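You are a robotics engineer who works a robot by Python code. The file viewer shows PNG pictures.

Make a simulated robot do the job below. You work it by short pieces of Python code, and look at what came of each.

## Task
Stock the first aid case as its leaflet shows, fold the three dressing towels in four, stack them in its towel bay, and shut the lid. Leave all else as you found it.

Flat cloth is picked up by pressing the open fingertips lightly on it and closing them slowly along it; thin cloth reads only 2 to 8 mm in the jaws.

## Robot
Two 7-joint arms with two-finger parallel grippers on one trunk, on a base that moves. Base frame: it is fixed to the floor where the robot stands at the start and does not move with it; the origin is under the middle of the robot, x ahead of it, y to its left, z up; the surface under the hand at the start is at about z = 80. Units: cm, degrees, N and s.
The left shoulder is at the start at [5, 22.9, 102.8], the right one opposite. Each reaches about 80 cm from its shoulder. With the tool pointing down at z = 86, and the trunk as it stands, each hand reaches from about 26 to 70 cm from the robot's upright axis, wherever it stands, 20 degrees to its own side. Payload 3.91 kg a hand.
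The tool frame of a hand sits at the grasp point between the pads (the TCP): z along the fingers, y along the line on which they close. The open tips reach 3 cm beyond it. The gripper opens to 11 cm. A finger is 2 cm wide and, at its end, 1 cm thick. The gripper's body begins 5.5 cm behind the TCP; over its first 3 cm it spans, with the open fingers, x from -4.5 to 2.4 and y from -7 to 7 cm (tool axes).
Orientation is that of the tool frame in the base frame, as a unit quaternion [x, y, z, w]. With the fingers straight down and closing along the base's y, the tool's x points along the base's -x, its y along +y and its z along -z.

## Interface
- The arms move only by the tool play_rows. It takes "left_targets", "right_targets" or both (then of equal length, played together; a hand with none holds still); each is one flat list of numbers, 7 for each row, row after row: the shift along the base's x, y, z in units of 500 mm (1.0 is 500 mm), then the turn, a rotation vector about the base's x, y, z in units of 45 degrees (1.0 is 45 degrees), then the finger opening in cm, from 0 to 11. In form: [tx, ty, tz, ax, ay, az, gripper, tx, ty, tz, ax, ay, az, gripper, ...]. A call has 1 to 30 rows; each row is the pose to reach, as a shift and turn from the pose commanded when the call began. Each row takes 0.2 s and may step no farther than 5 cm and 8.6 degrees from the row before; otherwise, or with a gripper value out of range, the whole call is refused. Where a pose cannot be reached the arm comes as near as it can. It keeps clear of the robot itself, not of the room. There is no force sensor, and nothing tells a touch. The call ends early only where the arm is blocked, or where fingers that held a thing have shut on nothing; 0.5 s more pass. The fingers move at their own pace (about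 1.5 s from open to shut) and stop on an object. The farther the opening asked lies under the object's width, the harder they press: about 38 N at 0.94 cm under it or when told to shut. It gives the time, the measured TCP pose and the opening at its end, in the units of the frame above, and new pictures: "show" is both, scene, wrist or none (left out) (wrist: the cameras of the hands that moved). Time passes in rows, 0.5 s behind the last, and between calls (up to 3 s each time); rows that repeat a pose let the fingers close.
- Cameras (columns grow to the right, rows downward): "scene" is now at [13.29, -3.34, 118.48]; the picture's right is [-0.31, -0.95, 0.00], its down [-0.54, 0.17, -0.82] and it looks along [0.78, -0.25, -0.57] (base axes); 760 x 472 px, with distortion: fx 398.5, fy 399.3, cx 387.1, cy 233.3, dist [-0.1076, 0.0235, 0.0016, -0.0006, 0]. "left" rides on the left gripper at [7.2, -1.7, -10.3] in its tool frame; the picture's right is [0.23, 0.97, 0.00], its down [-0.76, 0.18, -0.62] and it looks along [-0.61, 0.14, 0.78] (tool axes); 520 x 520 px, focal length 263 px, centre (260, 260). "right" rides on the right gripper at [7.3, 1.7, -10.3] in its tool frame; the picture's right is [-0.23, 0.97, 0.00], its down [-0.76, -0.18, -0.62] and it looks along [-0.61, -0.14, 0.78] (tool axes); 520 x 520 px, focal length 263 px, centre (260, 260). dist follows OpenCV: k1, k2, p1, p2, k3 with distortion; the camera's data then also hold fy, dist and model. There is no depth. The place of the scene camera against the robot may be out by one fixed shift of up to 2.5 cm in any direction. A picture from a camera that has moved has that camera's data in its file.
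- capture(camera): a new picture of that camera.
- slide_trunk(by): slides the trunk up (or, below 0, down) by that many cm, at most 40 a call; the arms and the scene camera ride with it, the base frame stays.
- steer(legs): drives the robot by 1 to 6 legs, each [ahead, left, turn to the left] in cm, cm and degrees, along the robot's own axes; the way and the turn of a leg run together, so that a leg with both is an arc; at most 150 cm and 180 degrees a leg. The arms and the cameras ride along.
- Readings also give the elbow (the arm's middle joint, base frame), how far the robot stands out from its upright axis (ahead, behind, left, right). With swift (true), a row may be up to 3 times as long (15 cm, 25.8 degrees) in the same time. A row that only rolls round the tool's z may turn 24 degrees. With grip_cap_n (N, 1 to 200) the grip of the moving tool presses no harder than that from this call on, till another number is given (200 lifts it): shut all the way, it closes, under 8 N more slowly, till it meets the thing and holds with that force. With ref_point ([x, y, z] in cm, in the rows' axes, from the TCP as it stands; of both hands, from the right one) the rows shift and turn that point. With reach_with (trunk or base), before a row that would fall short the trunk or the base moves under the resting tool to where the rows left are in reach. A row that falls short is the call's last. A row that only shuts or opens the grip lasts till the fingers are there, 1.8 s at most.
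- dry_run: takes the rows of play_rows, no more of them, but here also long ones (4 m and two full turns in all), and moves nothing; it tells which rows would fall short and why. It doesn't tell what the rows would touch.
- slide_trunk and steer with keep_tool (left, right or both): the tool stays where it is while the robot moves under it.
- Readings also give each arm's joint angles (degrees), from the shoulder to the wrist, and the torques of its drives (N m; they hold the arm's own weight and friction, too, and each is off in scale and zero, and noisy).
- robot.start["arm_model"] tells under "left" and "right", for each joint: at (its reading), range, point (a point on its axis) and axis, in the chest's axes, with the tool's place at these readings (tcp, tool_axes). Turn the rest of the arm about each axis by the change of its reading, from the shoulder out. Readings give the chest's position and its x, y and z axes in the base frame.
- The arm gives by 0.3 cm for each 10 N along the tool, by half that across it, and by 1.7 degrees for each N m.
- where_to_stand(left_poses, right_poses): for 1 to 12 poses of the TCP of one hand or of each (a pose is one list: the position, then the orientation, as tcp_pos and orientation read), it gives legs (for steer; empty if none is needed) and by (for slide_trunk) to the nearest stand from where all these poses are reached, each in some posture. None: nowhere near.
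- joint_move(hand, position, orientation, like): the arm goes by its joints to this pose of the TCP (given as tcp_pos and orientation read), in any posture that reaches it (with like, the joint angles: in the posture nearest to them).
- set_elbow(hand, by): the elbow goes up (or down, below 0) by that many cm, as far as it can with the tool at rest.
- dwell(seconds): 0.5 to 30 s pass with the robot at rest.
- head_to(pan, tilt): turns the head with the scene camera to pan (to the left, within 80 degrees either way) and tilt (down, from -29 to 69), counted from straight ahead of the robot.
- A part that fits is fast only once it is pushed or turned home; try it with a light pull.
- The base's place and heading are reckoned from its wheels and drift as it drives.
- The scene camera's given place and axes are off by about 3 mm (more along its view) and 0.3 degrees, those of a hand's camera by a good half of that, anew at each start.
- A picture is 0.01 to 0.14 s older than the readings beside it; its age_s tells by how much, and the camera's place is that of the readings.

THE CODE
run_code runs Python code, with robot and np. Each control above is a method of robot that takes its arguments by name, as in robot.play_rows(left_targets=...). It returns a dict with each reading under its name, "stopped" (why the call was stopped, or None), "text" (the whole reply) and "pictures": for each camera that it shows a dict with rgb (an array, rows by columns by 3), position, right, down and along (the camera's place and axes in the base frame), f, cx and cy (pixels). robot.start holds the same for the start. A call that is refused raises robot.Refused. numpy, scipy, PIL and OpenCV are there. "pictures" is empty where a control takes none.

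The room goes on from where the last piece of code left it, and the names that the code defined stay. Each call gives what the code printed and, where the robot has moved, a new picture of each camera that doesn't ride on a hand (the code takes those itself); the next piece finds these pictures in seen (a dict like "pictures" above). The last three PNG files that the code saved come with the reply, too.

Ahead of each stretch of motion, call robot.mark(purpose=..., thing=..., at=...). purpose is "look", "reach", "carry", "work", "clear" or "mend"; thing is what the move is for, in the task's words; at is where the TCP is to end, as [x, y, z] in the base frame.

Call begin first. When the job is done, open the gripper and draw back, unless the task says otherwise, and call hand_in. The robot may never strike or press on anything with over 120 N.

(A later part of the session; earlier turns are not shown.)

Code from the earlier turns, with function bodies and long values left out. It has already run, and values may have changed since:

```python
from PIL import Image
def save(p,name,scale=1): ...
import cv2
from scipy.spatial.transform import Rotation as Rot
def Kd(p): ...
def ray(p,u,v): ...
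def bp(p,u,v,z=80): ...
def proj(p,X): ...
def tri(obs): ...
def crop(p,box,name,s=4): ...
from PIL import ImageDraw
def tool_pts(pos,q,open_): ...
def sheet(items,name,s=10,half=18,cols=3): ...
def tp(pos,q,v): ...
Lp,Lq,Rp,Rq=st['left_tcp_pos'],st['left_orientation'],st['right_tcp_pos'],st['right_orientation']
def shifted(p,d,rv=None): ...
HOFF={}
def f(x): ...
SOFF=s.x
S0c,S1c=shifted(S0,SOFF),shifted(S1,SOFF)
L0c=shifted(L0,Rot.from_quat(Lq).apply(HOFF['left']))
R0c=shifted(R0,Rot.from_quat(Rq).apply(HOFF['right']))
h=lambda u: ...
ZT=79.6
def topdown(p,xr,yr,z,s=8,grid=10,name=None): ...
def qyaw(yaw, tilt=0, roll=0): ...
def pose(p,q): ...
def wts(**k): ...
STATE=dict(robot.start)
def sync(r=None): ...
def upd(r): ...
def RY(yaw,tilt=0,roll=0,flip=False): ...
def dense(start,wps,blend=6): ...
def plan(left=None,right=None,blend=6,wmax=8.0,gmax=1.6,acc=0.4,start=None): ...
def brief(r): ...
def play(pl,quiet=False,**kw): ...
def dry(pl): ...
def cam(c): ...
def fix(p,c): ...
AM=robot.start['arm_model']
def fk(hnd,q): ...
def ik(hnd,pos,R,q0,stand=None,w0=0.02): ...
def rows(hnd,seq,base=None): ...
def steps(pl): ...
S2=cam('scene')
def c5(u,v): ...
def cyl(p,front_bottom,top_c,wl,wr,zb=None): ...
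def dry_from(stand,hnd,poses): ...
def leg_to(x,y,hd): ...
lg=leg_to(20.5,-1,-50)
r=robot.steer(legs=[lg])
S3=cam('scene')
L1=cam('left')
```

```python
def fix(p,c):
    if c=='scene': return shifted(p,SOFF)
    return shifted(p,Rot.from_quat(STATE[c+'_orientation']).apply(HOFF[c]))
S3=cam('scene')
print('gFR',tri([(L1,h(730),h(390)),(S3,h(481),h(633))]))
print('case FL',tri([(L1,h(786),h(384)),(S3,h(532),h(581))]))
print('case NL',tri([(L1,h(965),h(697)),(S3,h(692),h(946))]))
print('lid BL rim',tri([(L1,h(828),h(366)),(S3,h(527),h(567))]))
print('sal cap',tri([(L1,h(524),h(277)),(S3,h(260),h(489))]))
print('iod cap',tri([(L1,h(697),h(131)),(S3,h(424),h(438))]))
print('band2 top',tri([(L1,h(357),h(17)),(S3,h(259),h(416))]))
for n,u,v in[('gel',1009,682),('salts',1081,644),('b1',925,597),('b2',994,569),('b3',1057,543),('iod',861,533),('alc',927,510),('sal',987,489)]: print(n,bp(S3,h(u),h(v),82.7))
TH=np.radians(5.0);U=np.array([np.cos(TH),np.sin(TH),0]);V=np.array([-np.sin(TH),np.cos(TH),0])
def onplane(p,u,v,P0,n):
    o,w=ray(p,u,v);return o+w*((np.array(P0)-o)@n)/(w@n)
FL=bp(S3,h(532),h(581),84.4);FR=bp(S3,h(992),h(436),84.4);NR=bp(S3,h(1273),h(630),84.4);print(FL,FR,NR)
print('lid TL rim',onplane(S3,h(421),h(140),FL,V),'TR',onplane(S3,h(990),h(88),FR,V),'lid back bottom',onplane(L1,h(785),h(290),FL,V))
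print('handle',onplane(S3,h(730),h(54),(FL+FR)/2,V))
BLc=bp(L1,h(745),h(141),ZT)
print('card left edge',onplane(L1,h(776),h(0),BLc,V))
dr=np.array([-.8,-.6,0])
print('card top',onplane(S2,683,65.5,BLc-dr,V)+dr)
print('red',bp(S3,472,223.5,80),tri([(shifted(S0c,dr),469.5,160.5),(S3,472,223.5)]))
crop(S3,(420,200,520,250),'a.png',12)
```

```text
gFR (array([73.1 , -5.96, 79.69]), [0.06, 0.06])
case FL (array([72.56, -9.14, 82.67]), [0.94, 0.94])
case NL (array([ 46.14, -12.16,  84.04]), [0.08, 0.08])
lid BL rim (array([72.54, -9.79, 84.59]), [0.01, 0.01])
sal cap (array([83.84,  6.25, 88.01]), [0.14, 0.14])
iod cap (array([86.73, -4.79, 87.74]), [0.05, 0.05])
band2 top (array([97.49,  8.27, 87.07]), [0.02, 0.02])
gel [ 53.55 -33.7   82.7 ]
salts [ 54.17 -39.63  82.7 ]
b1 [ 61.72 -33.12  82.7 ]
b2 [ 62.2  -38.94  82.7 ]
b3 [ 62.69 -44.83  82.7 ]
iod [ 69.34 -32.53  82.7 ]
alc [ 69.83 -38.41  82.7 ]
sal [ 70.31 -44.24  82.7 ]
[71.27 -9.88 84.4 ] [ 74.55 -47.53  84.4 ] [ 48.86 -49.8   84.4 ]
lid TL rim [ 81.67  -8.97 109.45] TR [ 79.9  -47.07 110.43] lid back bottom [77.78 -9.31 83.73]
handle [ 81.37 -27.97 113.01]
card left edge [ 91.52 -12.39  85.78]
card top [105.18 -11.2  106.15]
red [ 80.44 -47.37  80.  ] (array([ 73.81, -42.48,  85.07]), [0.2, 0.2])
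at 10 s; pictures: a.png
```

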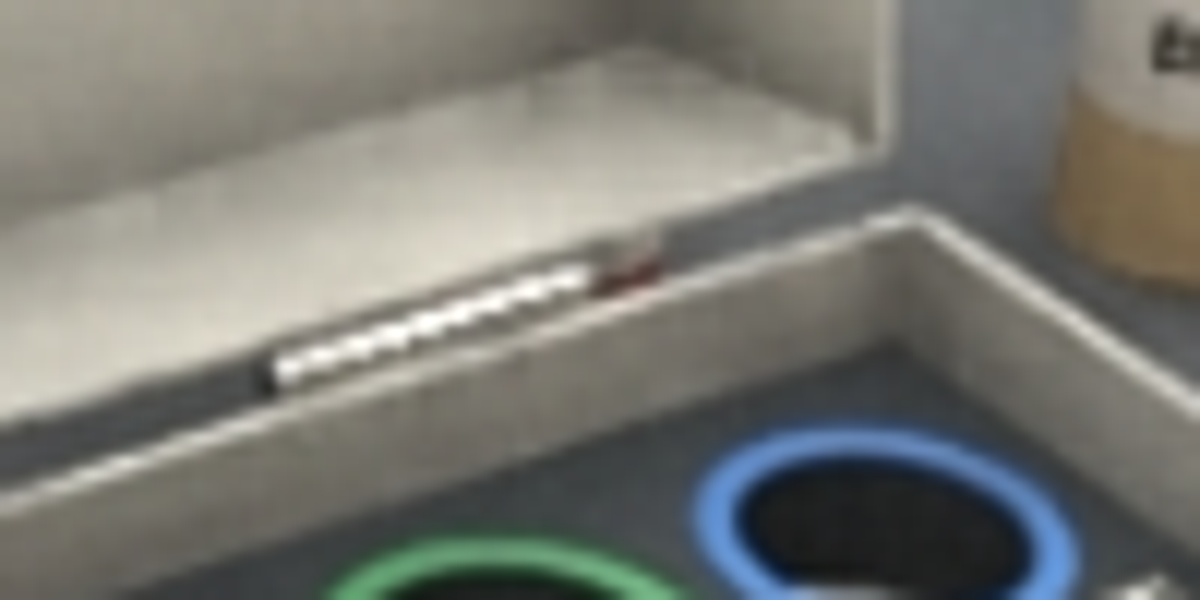

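```python
CAMT={}
for hnd,p,pos,q in(('left',L0c,Lp,Lq),('right',R0c,Rp,Rq)):
    Ri=Rot.from_quat(q).inv();CAMT[hnd]={k:Ri.apply(np.array(p[k])-(np.array(pos) if k=='position' else 0)) for k in('position','right','down','along')}
def simcam(hnd,pos,R):
    c={k:R.apply(v) for k,v in CAMT[hnd].items()};c['position']=c['position']+pos;c.update(f=262.8,cx=260,cy=260);return c
card=np.array([BLc,BLc-42*V,BLc+17.7*U+[0,0,26.5],BLc+17.7*U+[0,0,26.5]-42*V])
for pos,az,tl in[((92,-20,121),-15,45),((93,-22,120),-15,40),((94,-22,119),-20,40),((94,-24,119),-10,38)]:
    c=simcam('left',np.array(pos),RY(az,tl,flip=True));print(pos,c['position'],proj(c,card).round().tolist())
    q,e,pts=ik('left',pos,RY(az,tl,flip=True),STATE['left_joint angles']);print(np.round(q),round(e,2),pts[3],pts[5])
pl=plan(left=[((85,4,119),RY(-28,36,flip=True),11),((93,-22,120),RY(-15,40,flip=True),11)],blend=12)
steps(pl);print(dry(pl))
```

```text
(92, -20, 121) [ 90.65 -17.77 133.45] [[192.0, 305.0], [382.0, 268.0], [140.0, 151.0], [478.0, 121.0]]
[ 122.   40.  -83.   54. -120.   95.   40.] 0.0 [ 68.38   4.92 116.25] [ 79.03 -16.52 134.44]
(93, -22, 120) [ 92.7  -20.05 132.57] [[186.0, 293.0], [381.0, 257.0], [116.0, 140.0], [491.0, 104.0]]
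[ 122.   33.  -85.   40. -116.   94.   35.] 0.0 [ 66.93   1.25 117.34] [ 81.21 -18.84 134.56]
(94, -22, 119) [ 93.87 -20.03 131.57] [[189.0, 302.0], [383.0, 248.0], [102.0, 157.0], [488.0, 84.0]]
[ 121.   35.  -84.   40. -114.   91.   30.] 0.0 [ 67.55   1.95 116.57] [ 82.53 -17.82 133.56]
(94, -24, 119) [ 93.96 -22.16 131.59] [[173.0, 287.0], [376.0, 268.0], [99.0, 128.0], [504.0, 123.0]]
[ 122.   21.  -90.   18. -114.   90.   31.] 0.0 [ 63.77  -4.41 118.32] [ 82.49 -21.97 133.98]
left 12 max step 4.2207932764333105 2.4619927954856573
every row is in reach
at 10 s; pictures: scene
```

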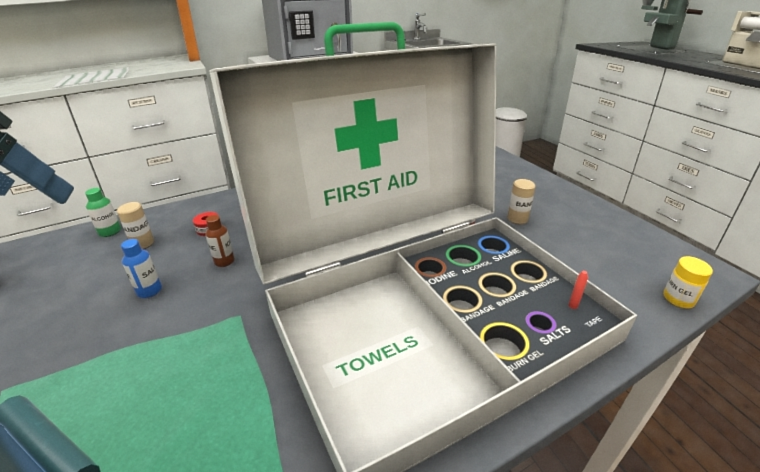

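```python
pl=plan(left=[((85,4,119),RY(-28,32,flip=True),11),((92,-21.5,119),RY(-17,35,flip=True),11)],blend=12)
d=dry(pl);print(d)
assert d.startswith('every')
robot.mark(purpose="look", thing="leaflet", at=[92,-21.5,119])
play(pl)
L2=cam('left');save(L2,'l.png',2)
def stack(c,n=6):
    ps=[cam(c) for i in range(n)];p=dict(ps[0]);p['rgb']=np.mean([q['rgb'] for q in ps],0).round().astype(np.uint8);return p
L2=stack('left')
crop(L2,(60,40,520,320),'a.png',3)
```

```text
every row is in reach
rows 11
t=14.6 stopped=None
 left: [92.02, -21.5, 118.96] err [ 0.02  0.   -0.04] rot 0.2 open 10.99 J [-48.0, 146.8, 67.7, 41.9, -90.6, 89.5, 36.1] elb [66.19, 3.09, 120.19]
 right: [25.33, -48.7, 104.54] err [ 0.02 -0.02 -0.02] rot 0.0 open 10.99 J [-22.7, 137.5, 38.9, 102.7, -46.5, 86.3, -142.9] elb [-3.49, -39.89, 124.0]
 base [19.82, -0.9, -51.2] chest [20.28, -0.92, 102.74]
at 15 s; pictures: scene, l.png, a.png
```

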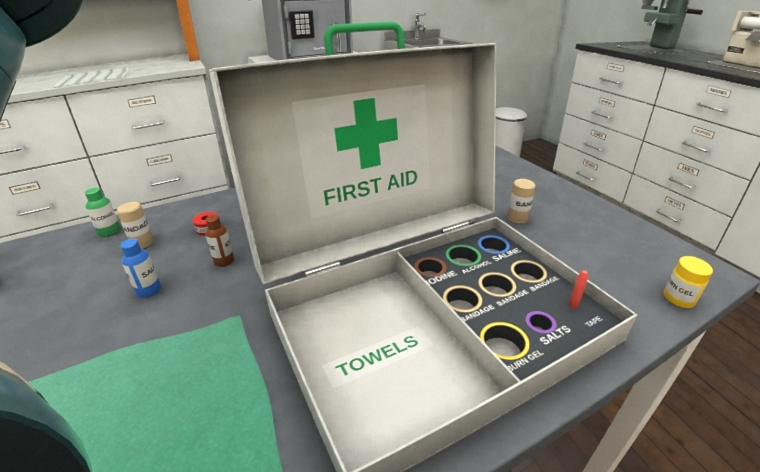

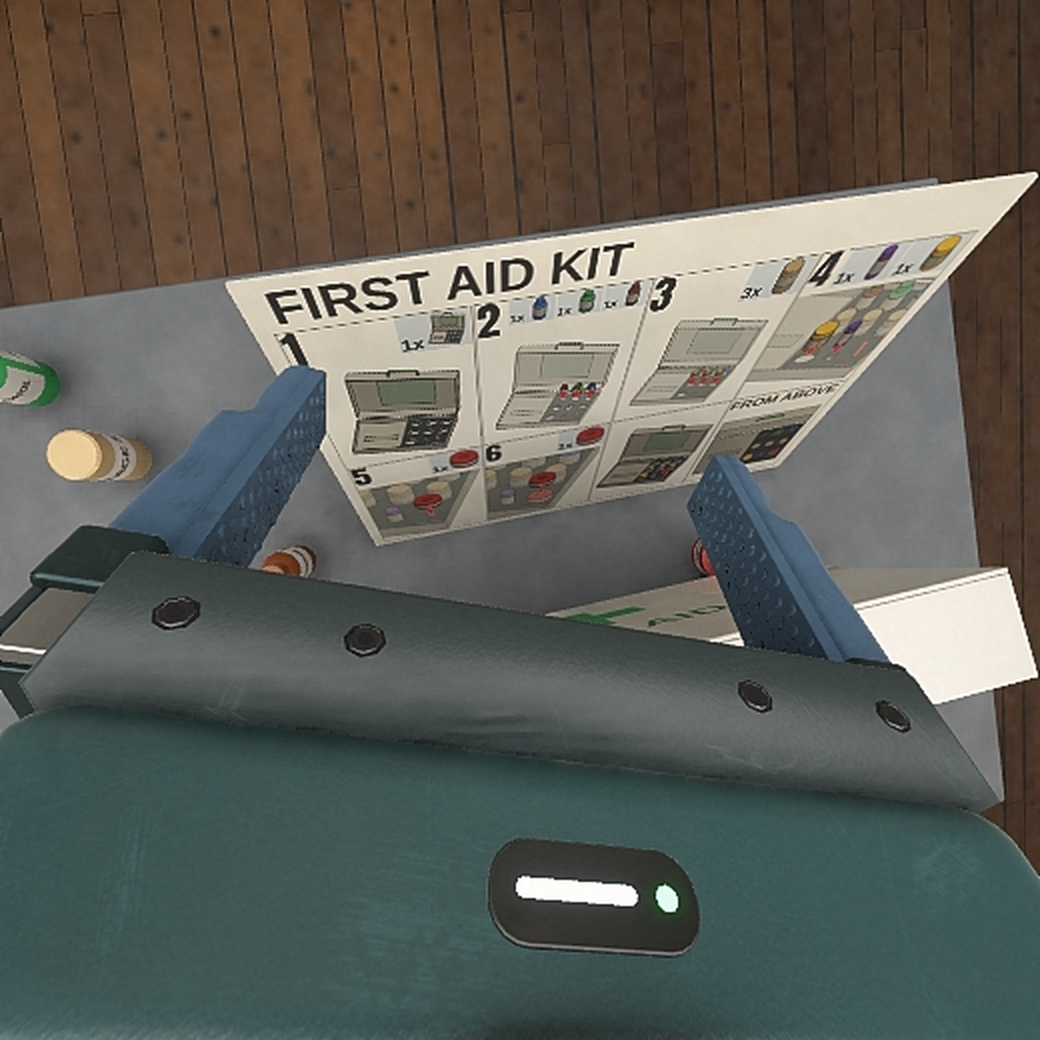

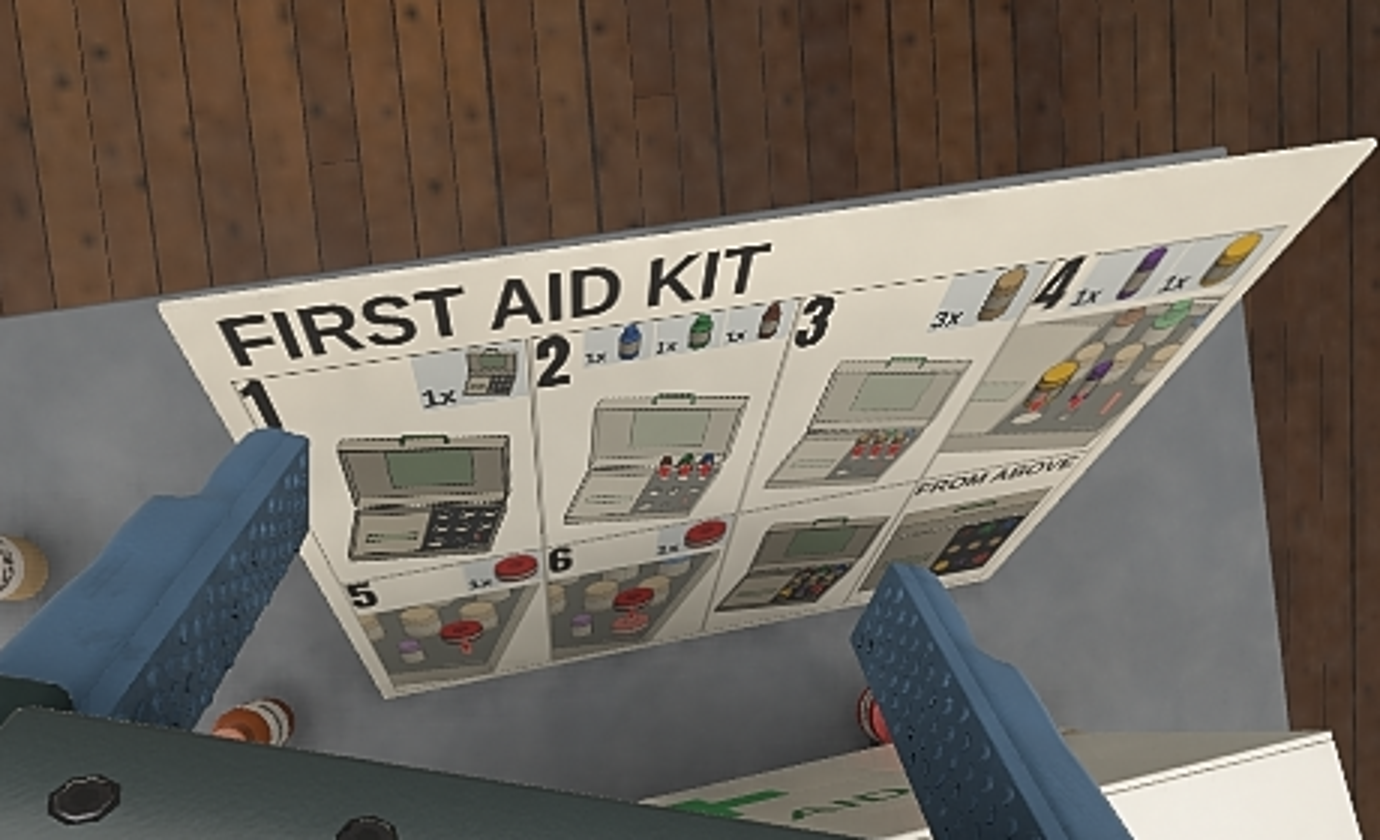

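```python
L2=stack('left',12)
def c3(u,v): return 60+u/3-1/3,40+v/3-1/3
src=np.float32([c3(160,302),c3(1376,139),c3(990,580),c3(385,699)])
W_,H_=1500,1060
M=cv2.getPerspectiveTransform(src,np.float32([[0,0],[W_,0],[W_,H_],[0,H_]]))
Image.fromarray(cv2.warpPerspective(L2['rgb'],M,(W_,H_),flags=cv2.INTER_CUBIC)).save('a.png')
print('card BL',bp(L2,*c3(385,699),ZT),'BR',bp(L2,*c3(990,580),ZT))
CBL=bp(L2,*c3(385,699),ZT);CBR=bp(L2,*c3(990,580),ZT)
print('TL',onplane(L2,*c3(160,302),CBL,V),'TR',onplane(L2,*c3(1376,139),CBR,V))
print('tape2 left edge',bp(L2,*c3(857,715),ZT),'top',bp(L2,*c3(872,722),82))
print('lid top back R',onplane(L2,*c3(1330,733),FR,V),'lid top rim R',onplane(L2,h(1037),h(678),FR,V),'lid back bottom R', onplane(L2,*c3(1040,733),FR,V))
crop(L2,(320,240,460,320),'b.png',9)
```

```text
card BL [ 87.56 -12.02  79.6 ] BR [ 90.95 -54.41  79.6 ]
TL [103.3  -10.64 104.78] TR [106.23 -53.07 105.71]
tape2 left edge [ 82.57 -43.81  79.6 ] top [ 82.45 -43.72  82.  ]
lid top back R [ 85.83 -46.55 109.11] lid top rim R [ 80.48 -47.02 110.02] lid back bottom R [ 83.39 -46.76  94.53]
at 15 s; pictures: a.png, b.png
```

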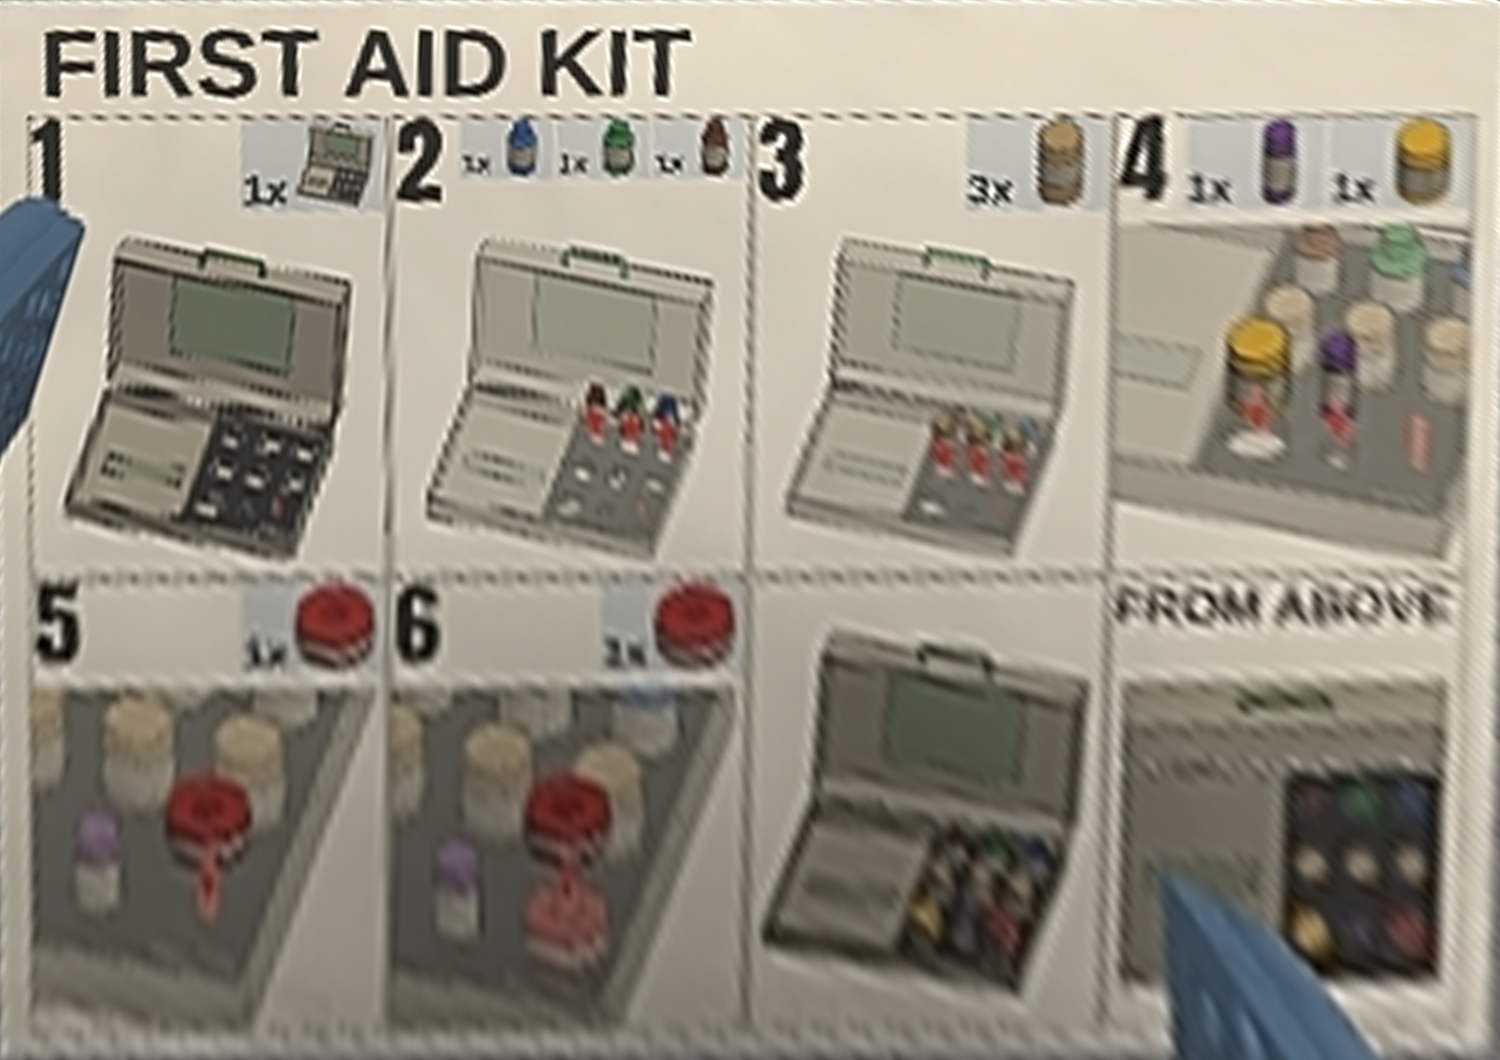

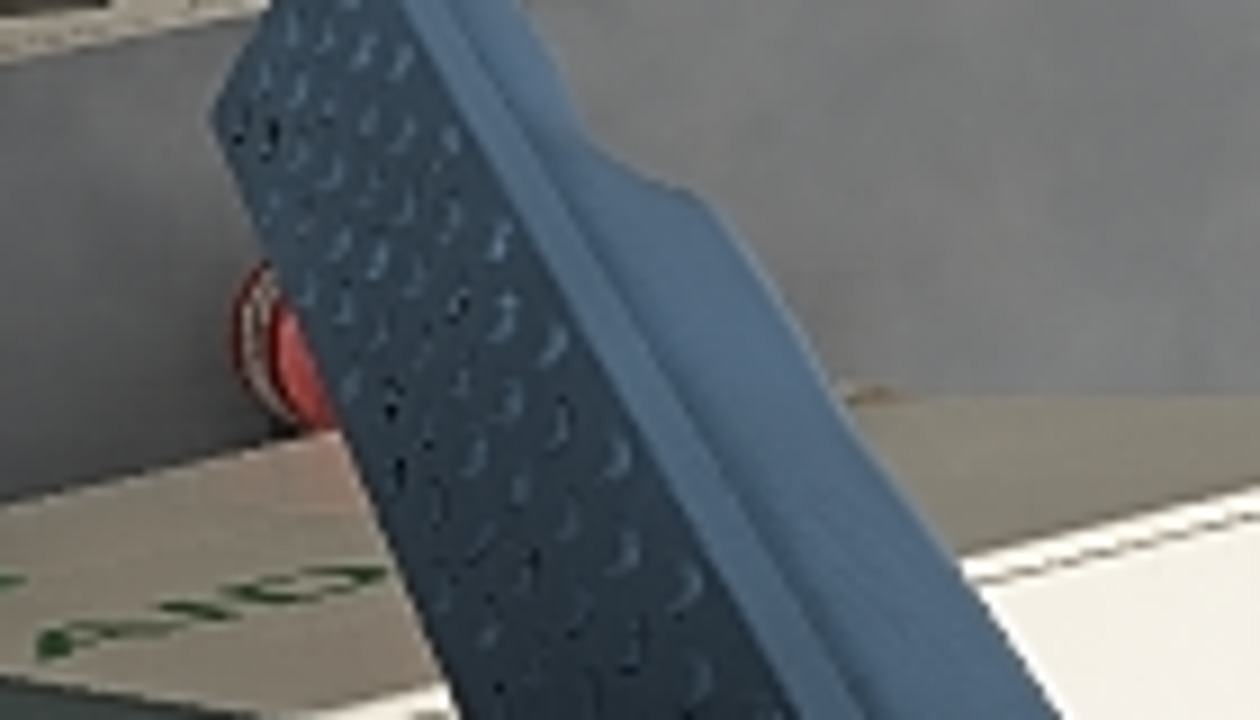

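```python
def zdir(R): return R.apply([0,0,1.])
def gpose(P_,R,tipin=0.8):
    # TCP such that point P_ lies on the finger centreline, tipin cm from the tips
    return np.array(P_,float)-zdir(R)*(3-tipin)
Rs=RY(-30,30,flip=True)
G=gpose((83.84,6.25,87.4),Rs)
pl=plan(left=[((87,6,117),RY(-25,32,flip=True),7),(G+[0,0,6],Rs,5)],blend=9)
d=dry(pl);print(d);assert d.startswith('every')
robot.mark(purpose="reach", thing="saline bottle", at=list(G))
play(pl)
L3=stack('left',3);save(L3,'l.png',2)
topdown(L3,(78,90),(0,12),88.0,s=60,grid=1,name='a.png')
```

```text
every row is in reach
rows 12
t=17.6 stopped=None
 left: [82.88, 6.78, 95.31] err [-0.01 -0.02  0.  ] rot 0.1 open 4.92 J [-26.6, 66.5, 63.2, 118.7, -109.8, 102.7, 23.8] elb [61.47, 30.79, 92.81]
 right: [25.34, -48.7, 104.55] err [ 0.03 -0.02 -0.01] rot 0.2 open 10.99 J [-22.7, 137.5, 38.8, 102.7, -46.5, 86.2, -142.9] elb [-3.5, -39.91, 124.13]
 base [19.82, -0.9, -51.2] chest [20.29, -0.92, 102.8]
at 18 s; pictures: scene, l.png, a.png
```

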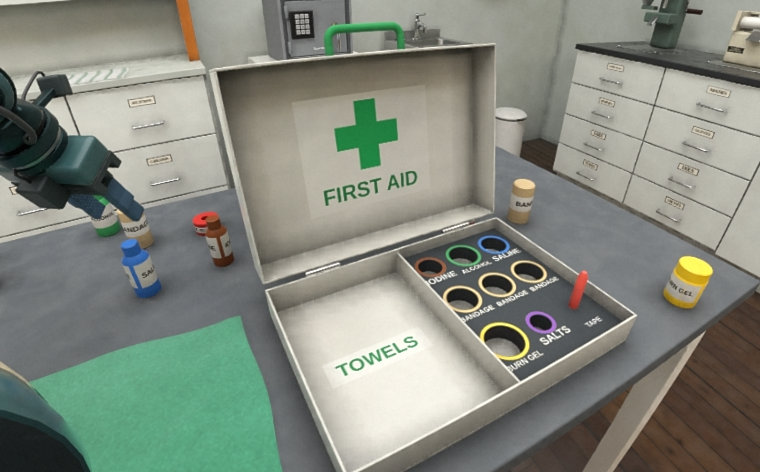

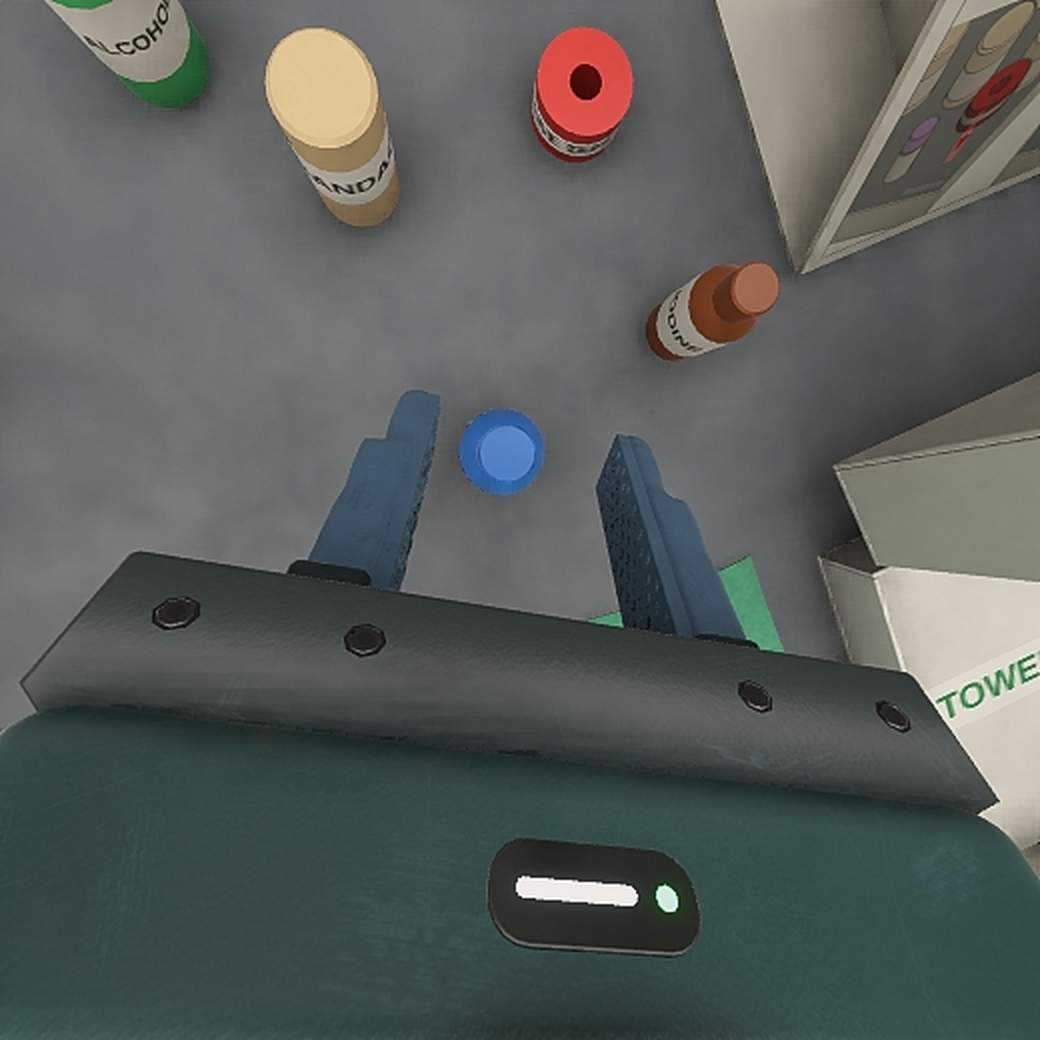

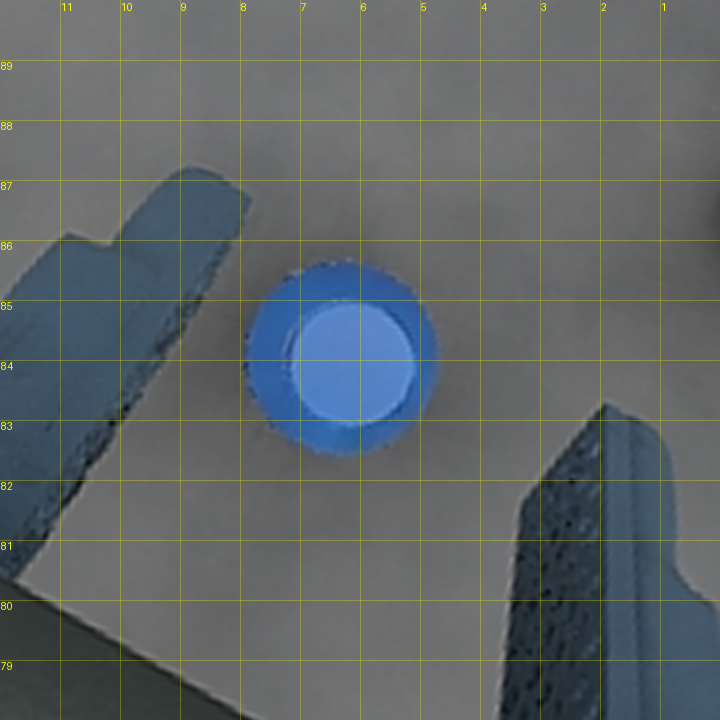

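```python
def track(hnd,seq,q0=None,start=None,stand=None,sub=4):
    x,y,hd,z=stand if stand is not None else (*STATE['chest position'][:2],STATE['robot x, y, heading'][2],STATE['chest position'][2])
    Rb=Rot.from_euler('z',hd,degrees=True);q=np.array(q0 if q0 is not None else STATE[hnd+'_joint angles'],float)
    rg=np.array(AM[hnd]['range']);out=[]
    for pos,R,g in seq:
        pl_=Rb.inv().apply(np.array(pos)-[x,y,z]);Rl=Rb.inv()*R
        for it in range(14):
            p,M,pts,axs=fk(hnd,q)
            e=np.r_[pl_-p,20*(Rl*Rot.from_matrix(M).inv()).as_rotvec()]
            if np.linalg.norm(e)<.02: break
            J=np.vstack([np.cross(axs,p-pts).T,20*axs.T]);free=np.ones(7)
            for k in range(3):
                Jf=J*free;dq=np.degrees(Jf.T@np.linalg.solve(Jf@Jf.T+.3*np.eye(6),e*min(1,1.5/np.linalg.norm(e))))
                bad=((q+dq>rg[:,1])|(q+dq<rg[:,0]))&(free>0)
                if not bad.any():break
                free[bad]=0
            q=np.clip(q+dq,rg[:,0],rg[:,1])
        p,M,pts,axs=fk(hnd,q)
        out.append((q.copy(),Rb.apply(pts)+[x,y,z],np.linalg.norm(e)))
    return out
def showtrack(hnd,seq,every=3,**k):
    t=track(hnd,seq,**k)
    for i in list(range(0,len(t)-1,every))+[len(t)-1]: print(i,'tcp',seq[i][0].round(0),'q',t[i][0].round(),'elb',t[i][1][3].round(),'err',round(t[i][2],2))
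    return t
st0={'left':[np.array([75.99,11.92,103.03]),RY(-36.2,30,flip=True),8]}
p1=plan(left=[((85,4,119),RY(-28,32,flip=True),11),((92,-21.5,119),RY(-17,35,flip=True),11)],blend=12,start=st0)
t=showtrack('left',p1['left'],every=4,q0=[111.6,115.9,-65.9,122.6,-85.1,103.6,19.9])
t=showtrack('left',pl['left'],every=4,q0=[-48.0,146.8,67.7,41.9,-90.6,89.5,36.1])
print('future')
Rh=RY(-55,30,flip=True)
G=gpose((83.94,6.12,87.4),Rs);Hh=gpose((70.3,-44.2,87.8),Rh)
p2=plan(left=[(G,Rs,2,None,0),(G+[0,0,9],Rs,2),((65,-6,100),Rh,2),((65,-30,97),Rh,2),(Hh+[0,0,6.5],Rh,2),(Hh,Rh,2)])
t=showtrack('left',p2['left']);print(dry(p2))
```

```text
0 tcp [ 77.  11. 105.] q [111. 111. -64. 120. -86. 106.  22.] elb [ 59.  35. 100.] err 0.02
4 tcp [ 85.   2. 117.] q [ 11. 116.  22.  89. -78.  93.  28.] elb [ 62.  28. 117.] err 0.0
8 tcp [ 90. -15. 119.] q [-26. 143.  33.  61. -67.  79.  35.] elb [ 63.  11. 125.] err 0.0
10 tcp [ 92. -22. 119.] q [-51. 146.  76.  42. -97.  92.  36.] elb [ 67.   3. 119.] err 0.01
0 tcp [ 92. -19. 119.] q [-46. 142.  68.  49. -91.  90.  38.] elb [ 67.   6. 120.] err 0.01
4 tcp [ 89.  -3. 118.] q [-28. 113.  67.  80. -95. 102.  33.] elb [ 67.  22. 114.] err 0.0
8 tcp [ 85.   6. 106.] q [ -22.   83.   67.  106. -102.  109.   26.] elb [ 65.  29. 100.] err 0.0
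11 tcp [83.  7. 95.] q [ -26.   67.   63.  119. -110.  103.   24.] elb [62. 31. 93.] err 0.01
future
0 tcp [83.  7. 94.] q [ -27.   65.   62.  119. -111.  101.   23.] elb [61. 31. 92.] err 0.0
3 tcp [83.  6. 96.] q [ -26.   68.   63.  119. -109.  103.   25.] elb [62. 31. 93.] err 0.0
6 tcp [72. -1. 99.] q [-22.  77.  62. 133. -93. 104.  37.] elb [64. 30. 97.] err 0.0
9 tcp [ 65. -11.  99.] q [-26. 102.  55. 137. -86.  82.  54.] elb [ 68.  25. 109.] err 0.0
12 tcp [ 65. -25.  98.] q [-42. 131.  56. 120. -89.  65.  63.] elb [ 68.  12. 118.] err 0.0
15 tcp [ 68. -38.  97.] q [-63. 145.  71.  93. -93.  65.  56.] elb [ 69.   1. 114.] err 1.2
18 tcp [ 70. -43.  90.] q [-63. 145.  58.  93. -95.  45.  57.] elb [ 69.   1. 114.] err 6.04
left hand would fall short: row 16, 17, 18, 19 (row 16: joint 1, 2 at its end (1 is at the shoulder); short by 0.4 cm and 0.0 degrees; another posture of the arm reaches the last pose; with reach_with the robot looks for a place from which the rows are in reach)
at 18 s; pictures: scene
```

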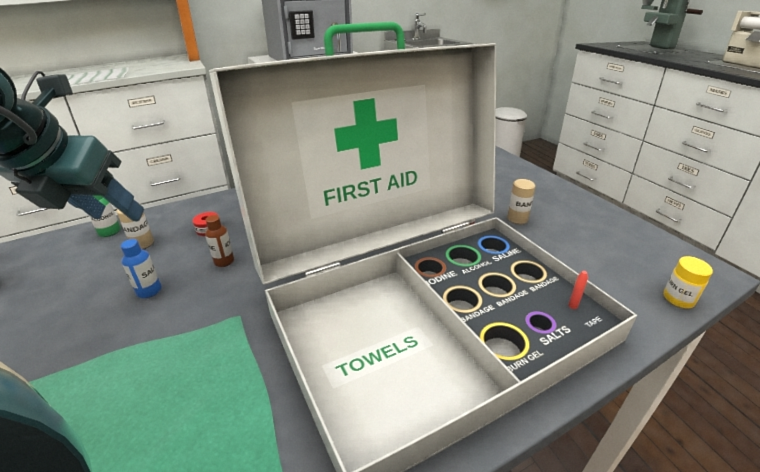

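```python
def simjoint(hnd,qa,qb,n=10):
    x,y,hd,z=(*STATE['chest position'][:2],STATE['robot x, y, heading'][2],STATE['chest position'][2]);Rb=Rot.from_euler('z',hd,degrees=True)
    for t in np.linspace(0,1,n+1):
        q=np.array(qa)*(1-t)+np.array(qb)*t;p,M,pts,_=fk(hnd,q)
        print(round(t,1),(Rb.apply(p)+[x,y,z]).round(1),'dir',Rb.apply(M[:,2]).round(2),'elb',(Rb.apply(pts[3])+[x,y,z]).round())
lift=G+[-3,1,9]
qa=track('left',plan(left=[(G,Rs,2,None,0),(lift,Rs,2)])['left'])[-1][0];print(qa)
for via,Rv,like in[((66,0,100),RY(-50,30,flip=True),[100,95,-70,138,-84,92,47]),((68,-2,99),RY(-50,30,flip=True),[90,90,-60,138,-84,92,47])]:
    qb,e,pts=ik('left',via,Rv,like);print(qb.round(),e,pts[3])
    simjoint('left',qa,qb)
    p2=plan(left=[((64,-26,97),Rh,2),(Hh+[0,0,6.5],Rh,2),(Hh,Rh,2)],start={'left':[np.array(via),Rv,2]})
    showtrack('left',p2['left'],q0=qb)
```

```text
[ -25.13   67.19   68.98  122.44 -105.37  110.03   26.47]
[106. 105. -65. 142. -79.  95.  39.] 8.4109290969191e-06 [ 60.49  33.56 101.88]
0.0 [80.   7.7 98.3] dir [ 0.43 -0.25 -0.87] elb [62. 31. 93.]
0.1 [78.5  2.6 99.7] dir [ 0.42 -0.33 -0.85] elb [64. 29. 94.]
0.2 [ 76.6  -1.1 101.2] dir [ 0.41 -0.37 -0.83] elb [66. 27. 96.]
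0.3 [ 74.6  -3.5 102.5] dir [ 0.42 -0.39 -0.82] elb [67. 26. 98.]
0.4 [ 72.8  -4.8 103.5] dir [ 0.43 -0.39 -0.82] elb [ 67.  26. 101.]
0.5 [ 71.3  -5.  103.9] dir [ 0.44 -0.38 -0.82] elb [ 67.  27. 103.]
0.6 [ 70.3  -4.4 103.9] dir [ 0.45 -0.36 -0.82] elb [ 66.  28. 104.]
0.7 [ 69.4  -3.3 103.5] dir [ 0.44 -0.34 -0.83] elb [ 65.  29. 105.]
0.8 [ 68.6  -1.9 102.7] dir [ 0.42 -0.33 -0.84] elb [ 64.  31. 105.]
0.9 [ 67.7  -0.7 101.5] dir [ 0.38 -0.34 -0.86] elb [ 62.  32. 104.]
1.0 [ 66.5  -0.  100. ] dir [ 0.32 -0.38 -0.87] elb [ 61.  34. 102.]
0 tcp [ 66.  -2. 100.] q [105. 100. -65. 143. -81.  94.  44.] elb [ 63.  32. 103.] err 0.02
3 tcp [ 65. -15.  98.] q [ 99.  70. -72. 134. -96.  93.  61.] elb [ 71.  18. 105.] err 0.0
6 tcp [ 65. -29.  97.] q [  96.   47.  -78.  112. -106.   90.   60.] elb [ 72.   5. 106.] err 0.0
9 tcp [ 69. -42.  95.] q [  95.   27.  -81.   78. -110.   82.   48.] elb [ 69.  -5. 106.] err 0.0
11 tcp [ 70. -43.  90.] q [  90.   25.  -83.   76. -114.   76.   48.] elb [ 68.  -6. 103.] err 0.01
[ 93. 103. -60. 139. -83.  89.  39.] 1.1077461397062722e-05 [ 61.32  32.86 103.51]
0.0 [80.   7.7 98.3] dir [ 0.43 -0.25 -0.87] elb [62. 31. 93.]
0.1 [78.8  2.8 99.3] dir [ 0.42 -0.32 -0.85] elb [64. 29. 94.]
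0.2 [ 77.1  -1.  100.5] dir [ 0.41 -0.37 -0.83] elb [66. 27. 96.]
0.3 [ 75.3  -3.7 101.5] dir [ 0.41 -0.39 -0.82] elb [67. 27. 98.]
0.4 [ 73.7  -5.3 102.2] dir [ 0.41 -0.4  -0.82] elb [ 67.  26. 100.]
0.5 [ 72.4  -6.  102.5] dir [ 0.41 -0.39 -0.82] elb [ 67.  27. 102.]
0.6 [ 71.4  -5.9 102.5] dir [ 0.42 -0.38 -0.83] elb [ 67.  27. 104.]
0.7 [ 70.6  -5.2 102.1] dir [ 0.42 -0.36 -0.83] elb [ 66.  28. 105.]
0.8 [ 70.   -4.1 101.3] dir [ 0.4  -0.35 -0.85] elb [ 65.  30. 105.]
0.9 [ 69.4  -2.9 100.3] dir [ 0.37 -0.36 -0.86] elb [ 63.  31. 105.]
1.0 [68.5 -2.  99. ] dir [ 0.32 -0.38 -0.87] elb [ 62.  33. 104.]
0 tcp [68. -4. 99.] q [ 92.  98. -59. 140. -85.  90.  44.] elb [ 64.  31. 104.] err 0.01
3 tcp [ 66. -17.  98.] q [ 90.  67. -64. 132. -99.  95.  59.] elb [ 72.  17. 104.] err 0.0
6 tcp [ 65. -30.  97.] q [  90.   44.  -70.  111. -109.   94.   59.] elb [ 72.   4. 104.] err 0.0
9 tcp [ 69. -42.  95.] q [  91.   25.  -74.   77. -115.   85.   46.] elb [ 68.  -6. 104.] err 0.0
11 tcp [ 70. -43.  90.] q [  86.   24.  -77.   76. -118.   79.   46.] elb [ 68.  -6. 101.] err 0.0
at 18 s; pictures: none, as the robot has not moved
```

```python
LID_L=np.array([[72.4,-9.6,84.6],[77.2,-9.2,110.1]])
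def liddist(t):
    # distance of upper arm / forearm axis to lid slab (rim plane to back), in case frame
    O=np.array([72.5,-9.8,84.6]);ln=np.radians(10.5);A=np.sin(ln)*U+[0,0,np.cos(ln)];B=np.cos(ln)*U-[0,0,np.sin(ln)]
    best=[]
    for q,pts,e in t:
        S=np.vstack([np.linspace(pts[1],pts[3],10),np.linspace(pts[3],pts[5],12)])-O
        c=np.c_[S@A,S@B,-S@V];dd=np.linalg.norm(c-np.clip(c,0,[26.2,5.5,37.8]),axis=1);best.append(dd.min())
    return np.round(best,1)
lift=G+[-2,3,9]
qa=track('left',plan(left=[(G,Rs,2,None,0),(lift,Rs,2)])['left'])[-1][0];print(qa)
Rh=RY(-50,30,flip=True)
via,Rv=np.array([70,3,100]),RY(-45,30,flip=True)
qb,e,pts=ik('left',via,Rv,[135,105,-95,138,-84,92,40]);print(qb.round(),e,pts[3])
simjoint('left',qa,qb)
for tgt in[(70.3,-44.2,87.8),(69.3,-32.5,87.5)]:
    Hh=gpose(tgt,Rh)
    p2=plan(left=[((64,-10,99),Rh,2),((63,-24,97),Rh,2),(Hh+[0,0,6.5],Rh,2),(Hh,Rh,2)],start={'left':[np.array(via),Rv,2]})
    t=showtrack('left',p2['left'],q0=qb);print(liddist(t))
```

```text
[ -25.79   65.56   71.64  119.84 -106.26  110.72   21.58]
[135. 108. -90. 137. -86. 104.  34.] 5.237786568549095e-06 [60.74 32.72 97.27]
0.0 [81.   9.7 98.3] dir [ 0.43 -0.25 -0.87] elb [61. 31. 93.]
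0.1 [ 79.8   3.9 100. ] dir [ 0.42 -0.32 -0.85] elb [64. 28. 94.]
0.2 [ 78.1  -0.2 102.1] dir [ 0.43 -0.36 -0.83] elb [66. 27. 96.]
0.3 [ 76.4  -2.6 104. ] dir [ 0.45 -0.36 -0.82] elb [67. 26. 98.]
0.4 [ 75.   -3.3 105.4] dir [ 0.49 -0.34 -0.81] elb [ 68.  26. 101.]
0.5 [ 74.1  -2.8 106.2] dir [ 0.52 -0.3  -0.8 ] elb [ 67.  27. 103.]
0.6 [ 73.5  -1.3 106.3] dir [ 0.54 -0.26 -0.8 ] elb [ 66.  28. 104.]
0.7 [ 73.1   0.6 105.6] dir [ 0.53 -0.24 -0.81] elb [ 64.  30. 104.]
0.8 [ 72.6   2.4 104.3] dir [ 0.5  -0.24 -0.83] elb [ 63.  32. 103.]
0.9 [ 71.7   3.3 102.3] dir [ 0.44 -0.28 -0.85] elb [ 62.  33. 101.]
1.0 [ 70.5   3.  100. ] dir [ 0.35 -0.35 -0.87] elb [61. 33. 97.]
0 tcp [ 69.   1. 100.] q [134. 105. -91. 139. -85. 103.  39.] elb [62. 32. 98.] err 0.0
3 tcp [ 64. -11.  99.] q [128.  78. -98. 139. -89.  89.  62.] elb [ 69.  23. 108.] err 0.0
6 tcp [ 64. -25.  97.] q [ 120.   51. -102.  121.  -97.   80.   72.] elb [ 71.  10. 113.] err 0.0
9 tcp [ 68. -38.  96.] q [ 112.   32. -103.   90.  -97.   74.   61.] elb [ 69.  -1. 113.] err 0.0
12 tcp [ 70. -43.  90.] q [ 103.   23. -105.   75. -101.   66.   58.] elb [ 67.  -6. 109.] err 0.01
[23.4 22.  21.1 20.2 18.6 16.6 14.4 12.6 11.2 10.5 10.6 10.3  9.9]
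0 tcp [ 69.   1. 100.] q [134. 105. -91. 139. -85. 103.  39.] elb [62. 32. 98.] err 0.02
3 tcp [ 64. -11.  99.] q [129.  80. -98. 140. -89.  90.  61.] elb [ 69.  24. 107.] err 0.0
6 tcp [ 64. -24.  97.] q [ 120.   54. -102.  123.  -97.   80.   72.] elb [ 71.  11. 112.] err 0.0
9 tcp [ 69. -32.  91.] q [ 110.   43. -106.  105. -104.   70.   66.] elb [ 71.   4. 110.] err 0.01
10 tcp [ 69. -32.  89.] q [ 108.   43. -108.  105. -106.   69.   68.] elb [ 71.   4. 110.] err 0.0
[23.5 22.1 21.1 20.4 18.9 17.  14.9 12.7 10.7  9.7  9.3]
at 18 s; pictures: none, as the robot has not moved
```

```python
G=gpose((83.93,6.13,87.4),Rs)
robot.mark(purpose="reach", thing="saline bottle", at=list(G))
pl=plan(left=[(G,Rs,3.6,2.0)]);pl['left']+=[(G,Rs,0)]
play(pl,grip_cap_n=20)
L4=stack('left',3);save(L4,'l.png',2);S4=cam('scene');crop(S4,(60,170,260,320),'a.png',5)
```

```text
rows 6
t=20.5 stopped=None
 left: [82.97, 6.62, 89.29] err [-0.01 -0.06 -0.02] rot 0.3 open 0.0 J [-29.5, 59.6, 57.5, 120.7, -116.1, 95.4, 21.9] elb [59.01, 31.51, 89.91]
 right: [25.34, -48.7, 104.55] err [ 0.03 -0.02 -0.01] rot 0.2 open 10.99 J [-22.7, 137.5, 38.8, 102.7, -46.5, 86.2, -142.9] elb [-3.5, -39.91, 124.13]
 base [19.82, -0.9, -51.2] chest [20.29, -0.92, 102.8]
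at 21 s; pictures: scene, l.png, a.png
```

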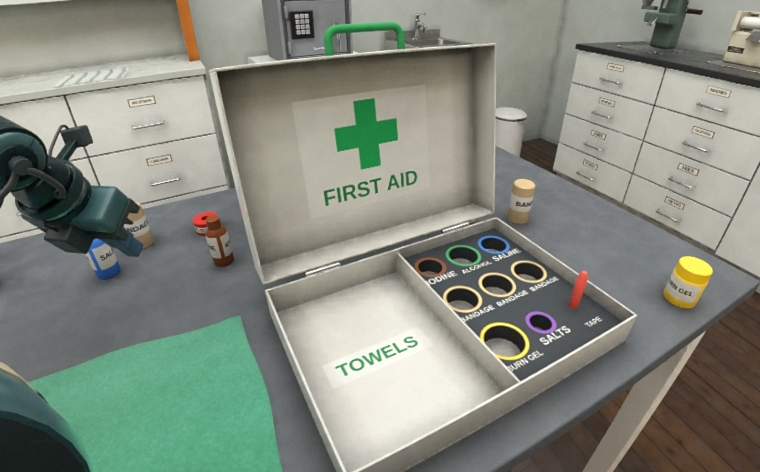

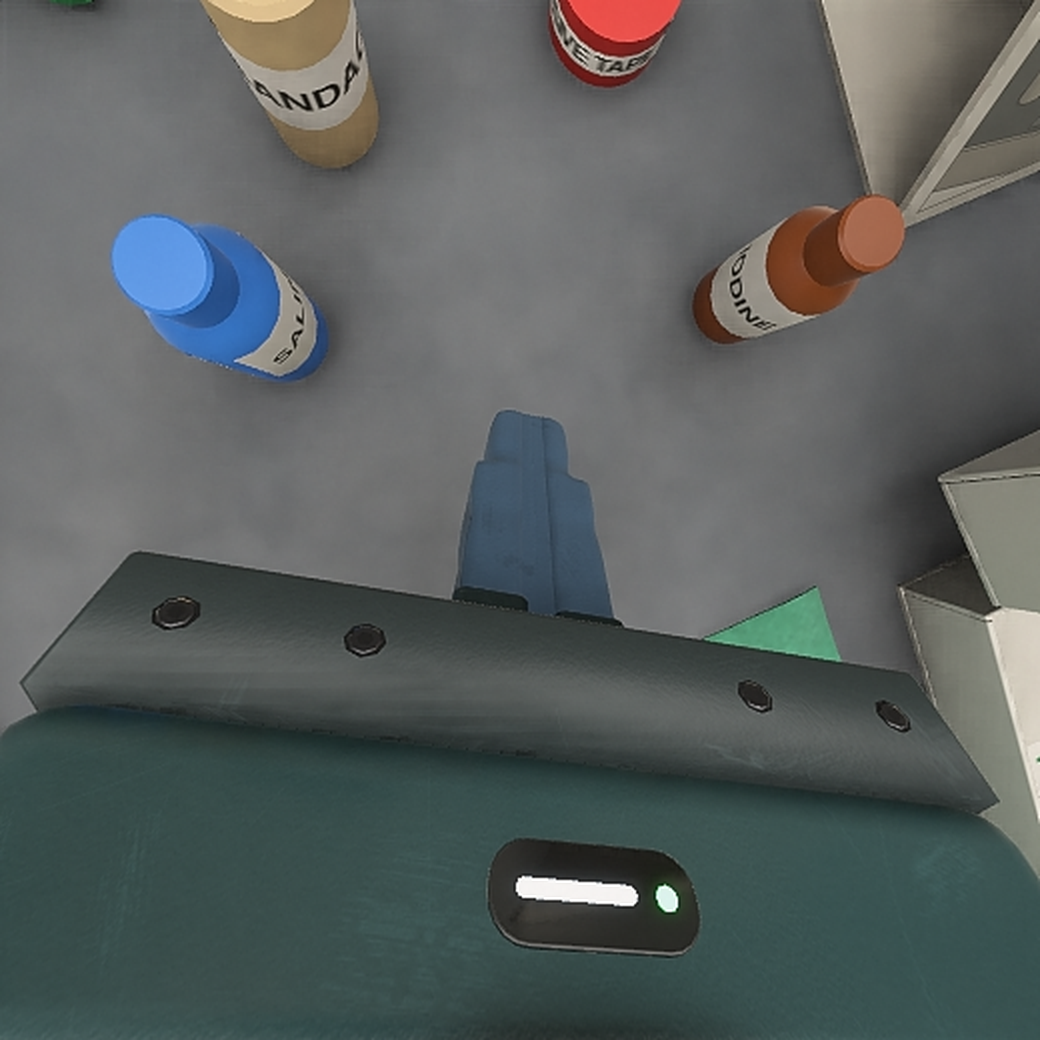

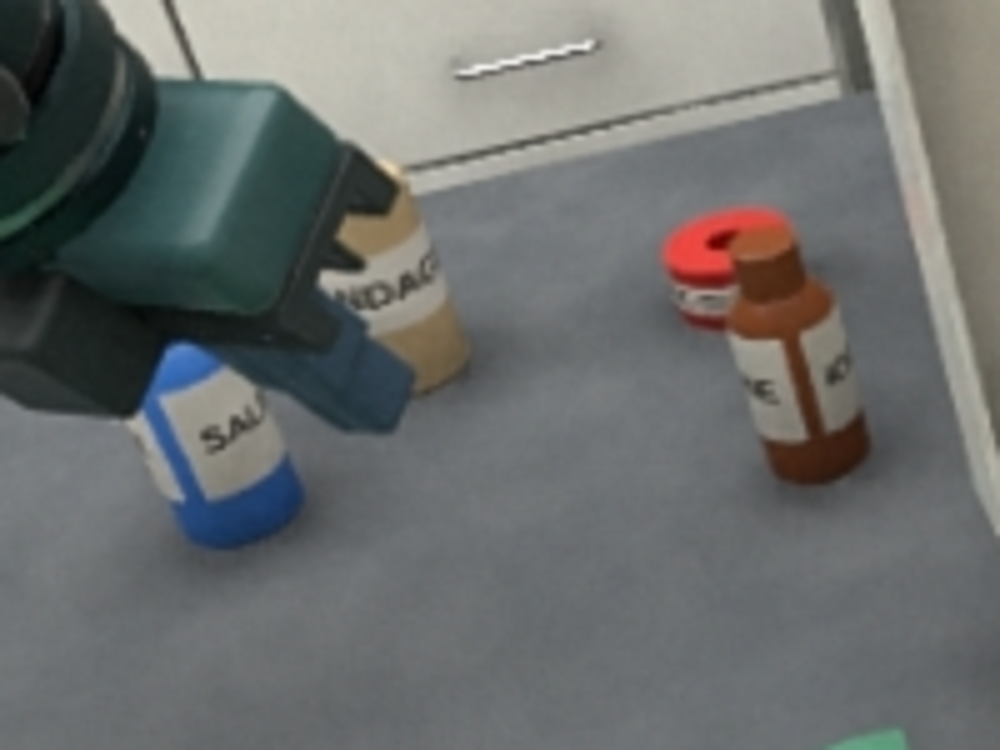

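```python
print('cap',bp(L4,h(161),h(264),88.0),'base',bp(L4,h(290),h(335),ZT))
print('sal base S4',cyl(S4,(60+232/5-.4,170+547/5-.4),(60+190/5,170+300/5),(60+172/5-.4,170+510/5-.4),(60+303/5-.4,170+495/5-.4)))
def cylpts(c,r,z,n=60): 
    a=np.linspace(0,2*np.pi,n);return np.c_[c[0]+r*np.cos(a),c[1]+r*np.sin(a),np.full(n,z)]
def overlay(p,curves,box,name,s=6):
    im=Image.fromarray(p['rgb']).crop(box);im=im.resize((im.width*s,im.height*s),Image.BICUBIC);d=ImageDraw.Draw(im)
    for c in curves:
        for u,v in proj(p,c):
            U_,V_=(u-box[0]+.5)*s,(v-box[1]+.5)*s;d.ellipse((U_-1,V_-1,U_+1,V_+1),fill=(255,255,0))
    if name: im.save(name)
    return im
c=bp(L4,h(161),h(264),88.0)
overlay(L4,[cylpts(c,1.05,88),cylpts(c,1.05,86.2),cylpts(c,1.8,85.2),cylpts(c,1.8,ZT)],(40,90,190,210),'a.png',8)
c0=(83.93,6.13)
overlay(S3,[cylpts(c0,1.05,88),cylpts(c0,1.05,86.2),cylpts(c0,1.8,85.2),cylpts(c0,1.8,ZT)],(100,225,180,305),'b.png',12)
crop(S4,(0,90,260,300),'c.png',4)
```

```text
cap [91.09 12.62 88.  ] base [90.94 12.36 79.6 ]
sal base S4 (array([91.29, 13.86]), np.float64(3.648113238801563), np.float64(7.410834031485464))
at 21 s; pictures: a.png, b.png, c.png
```

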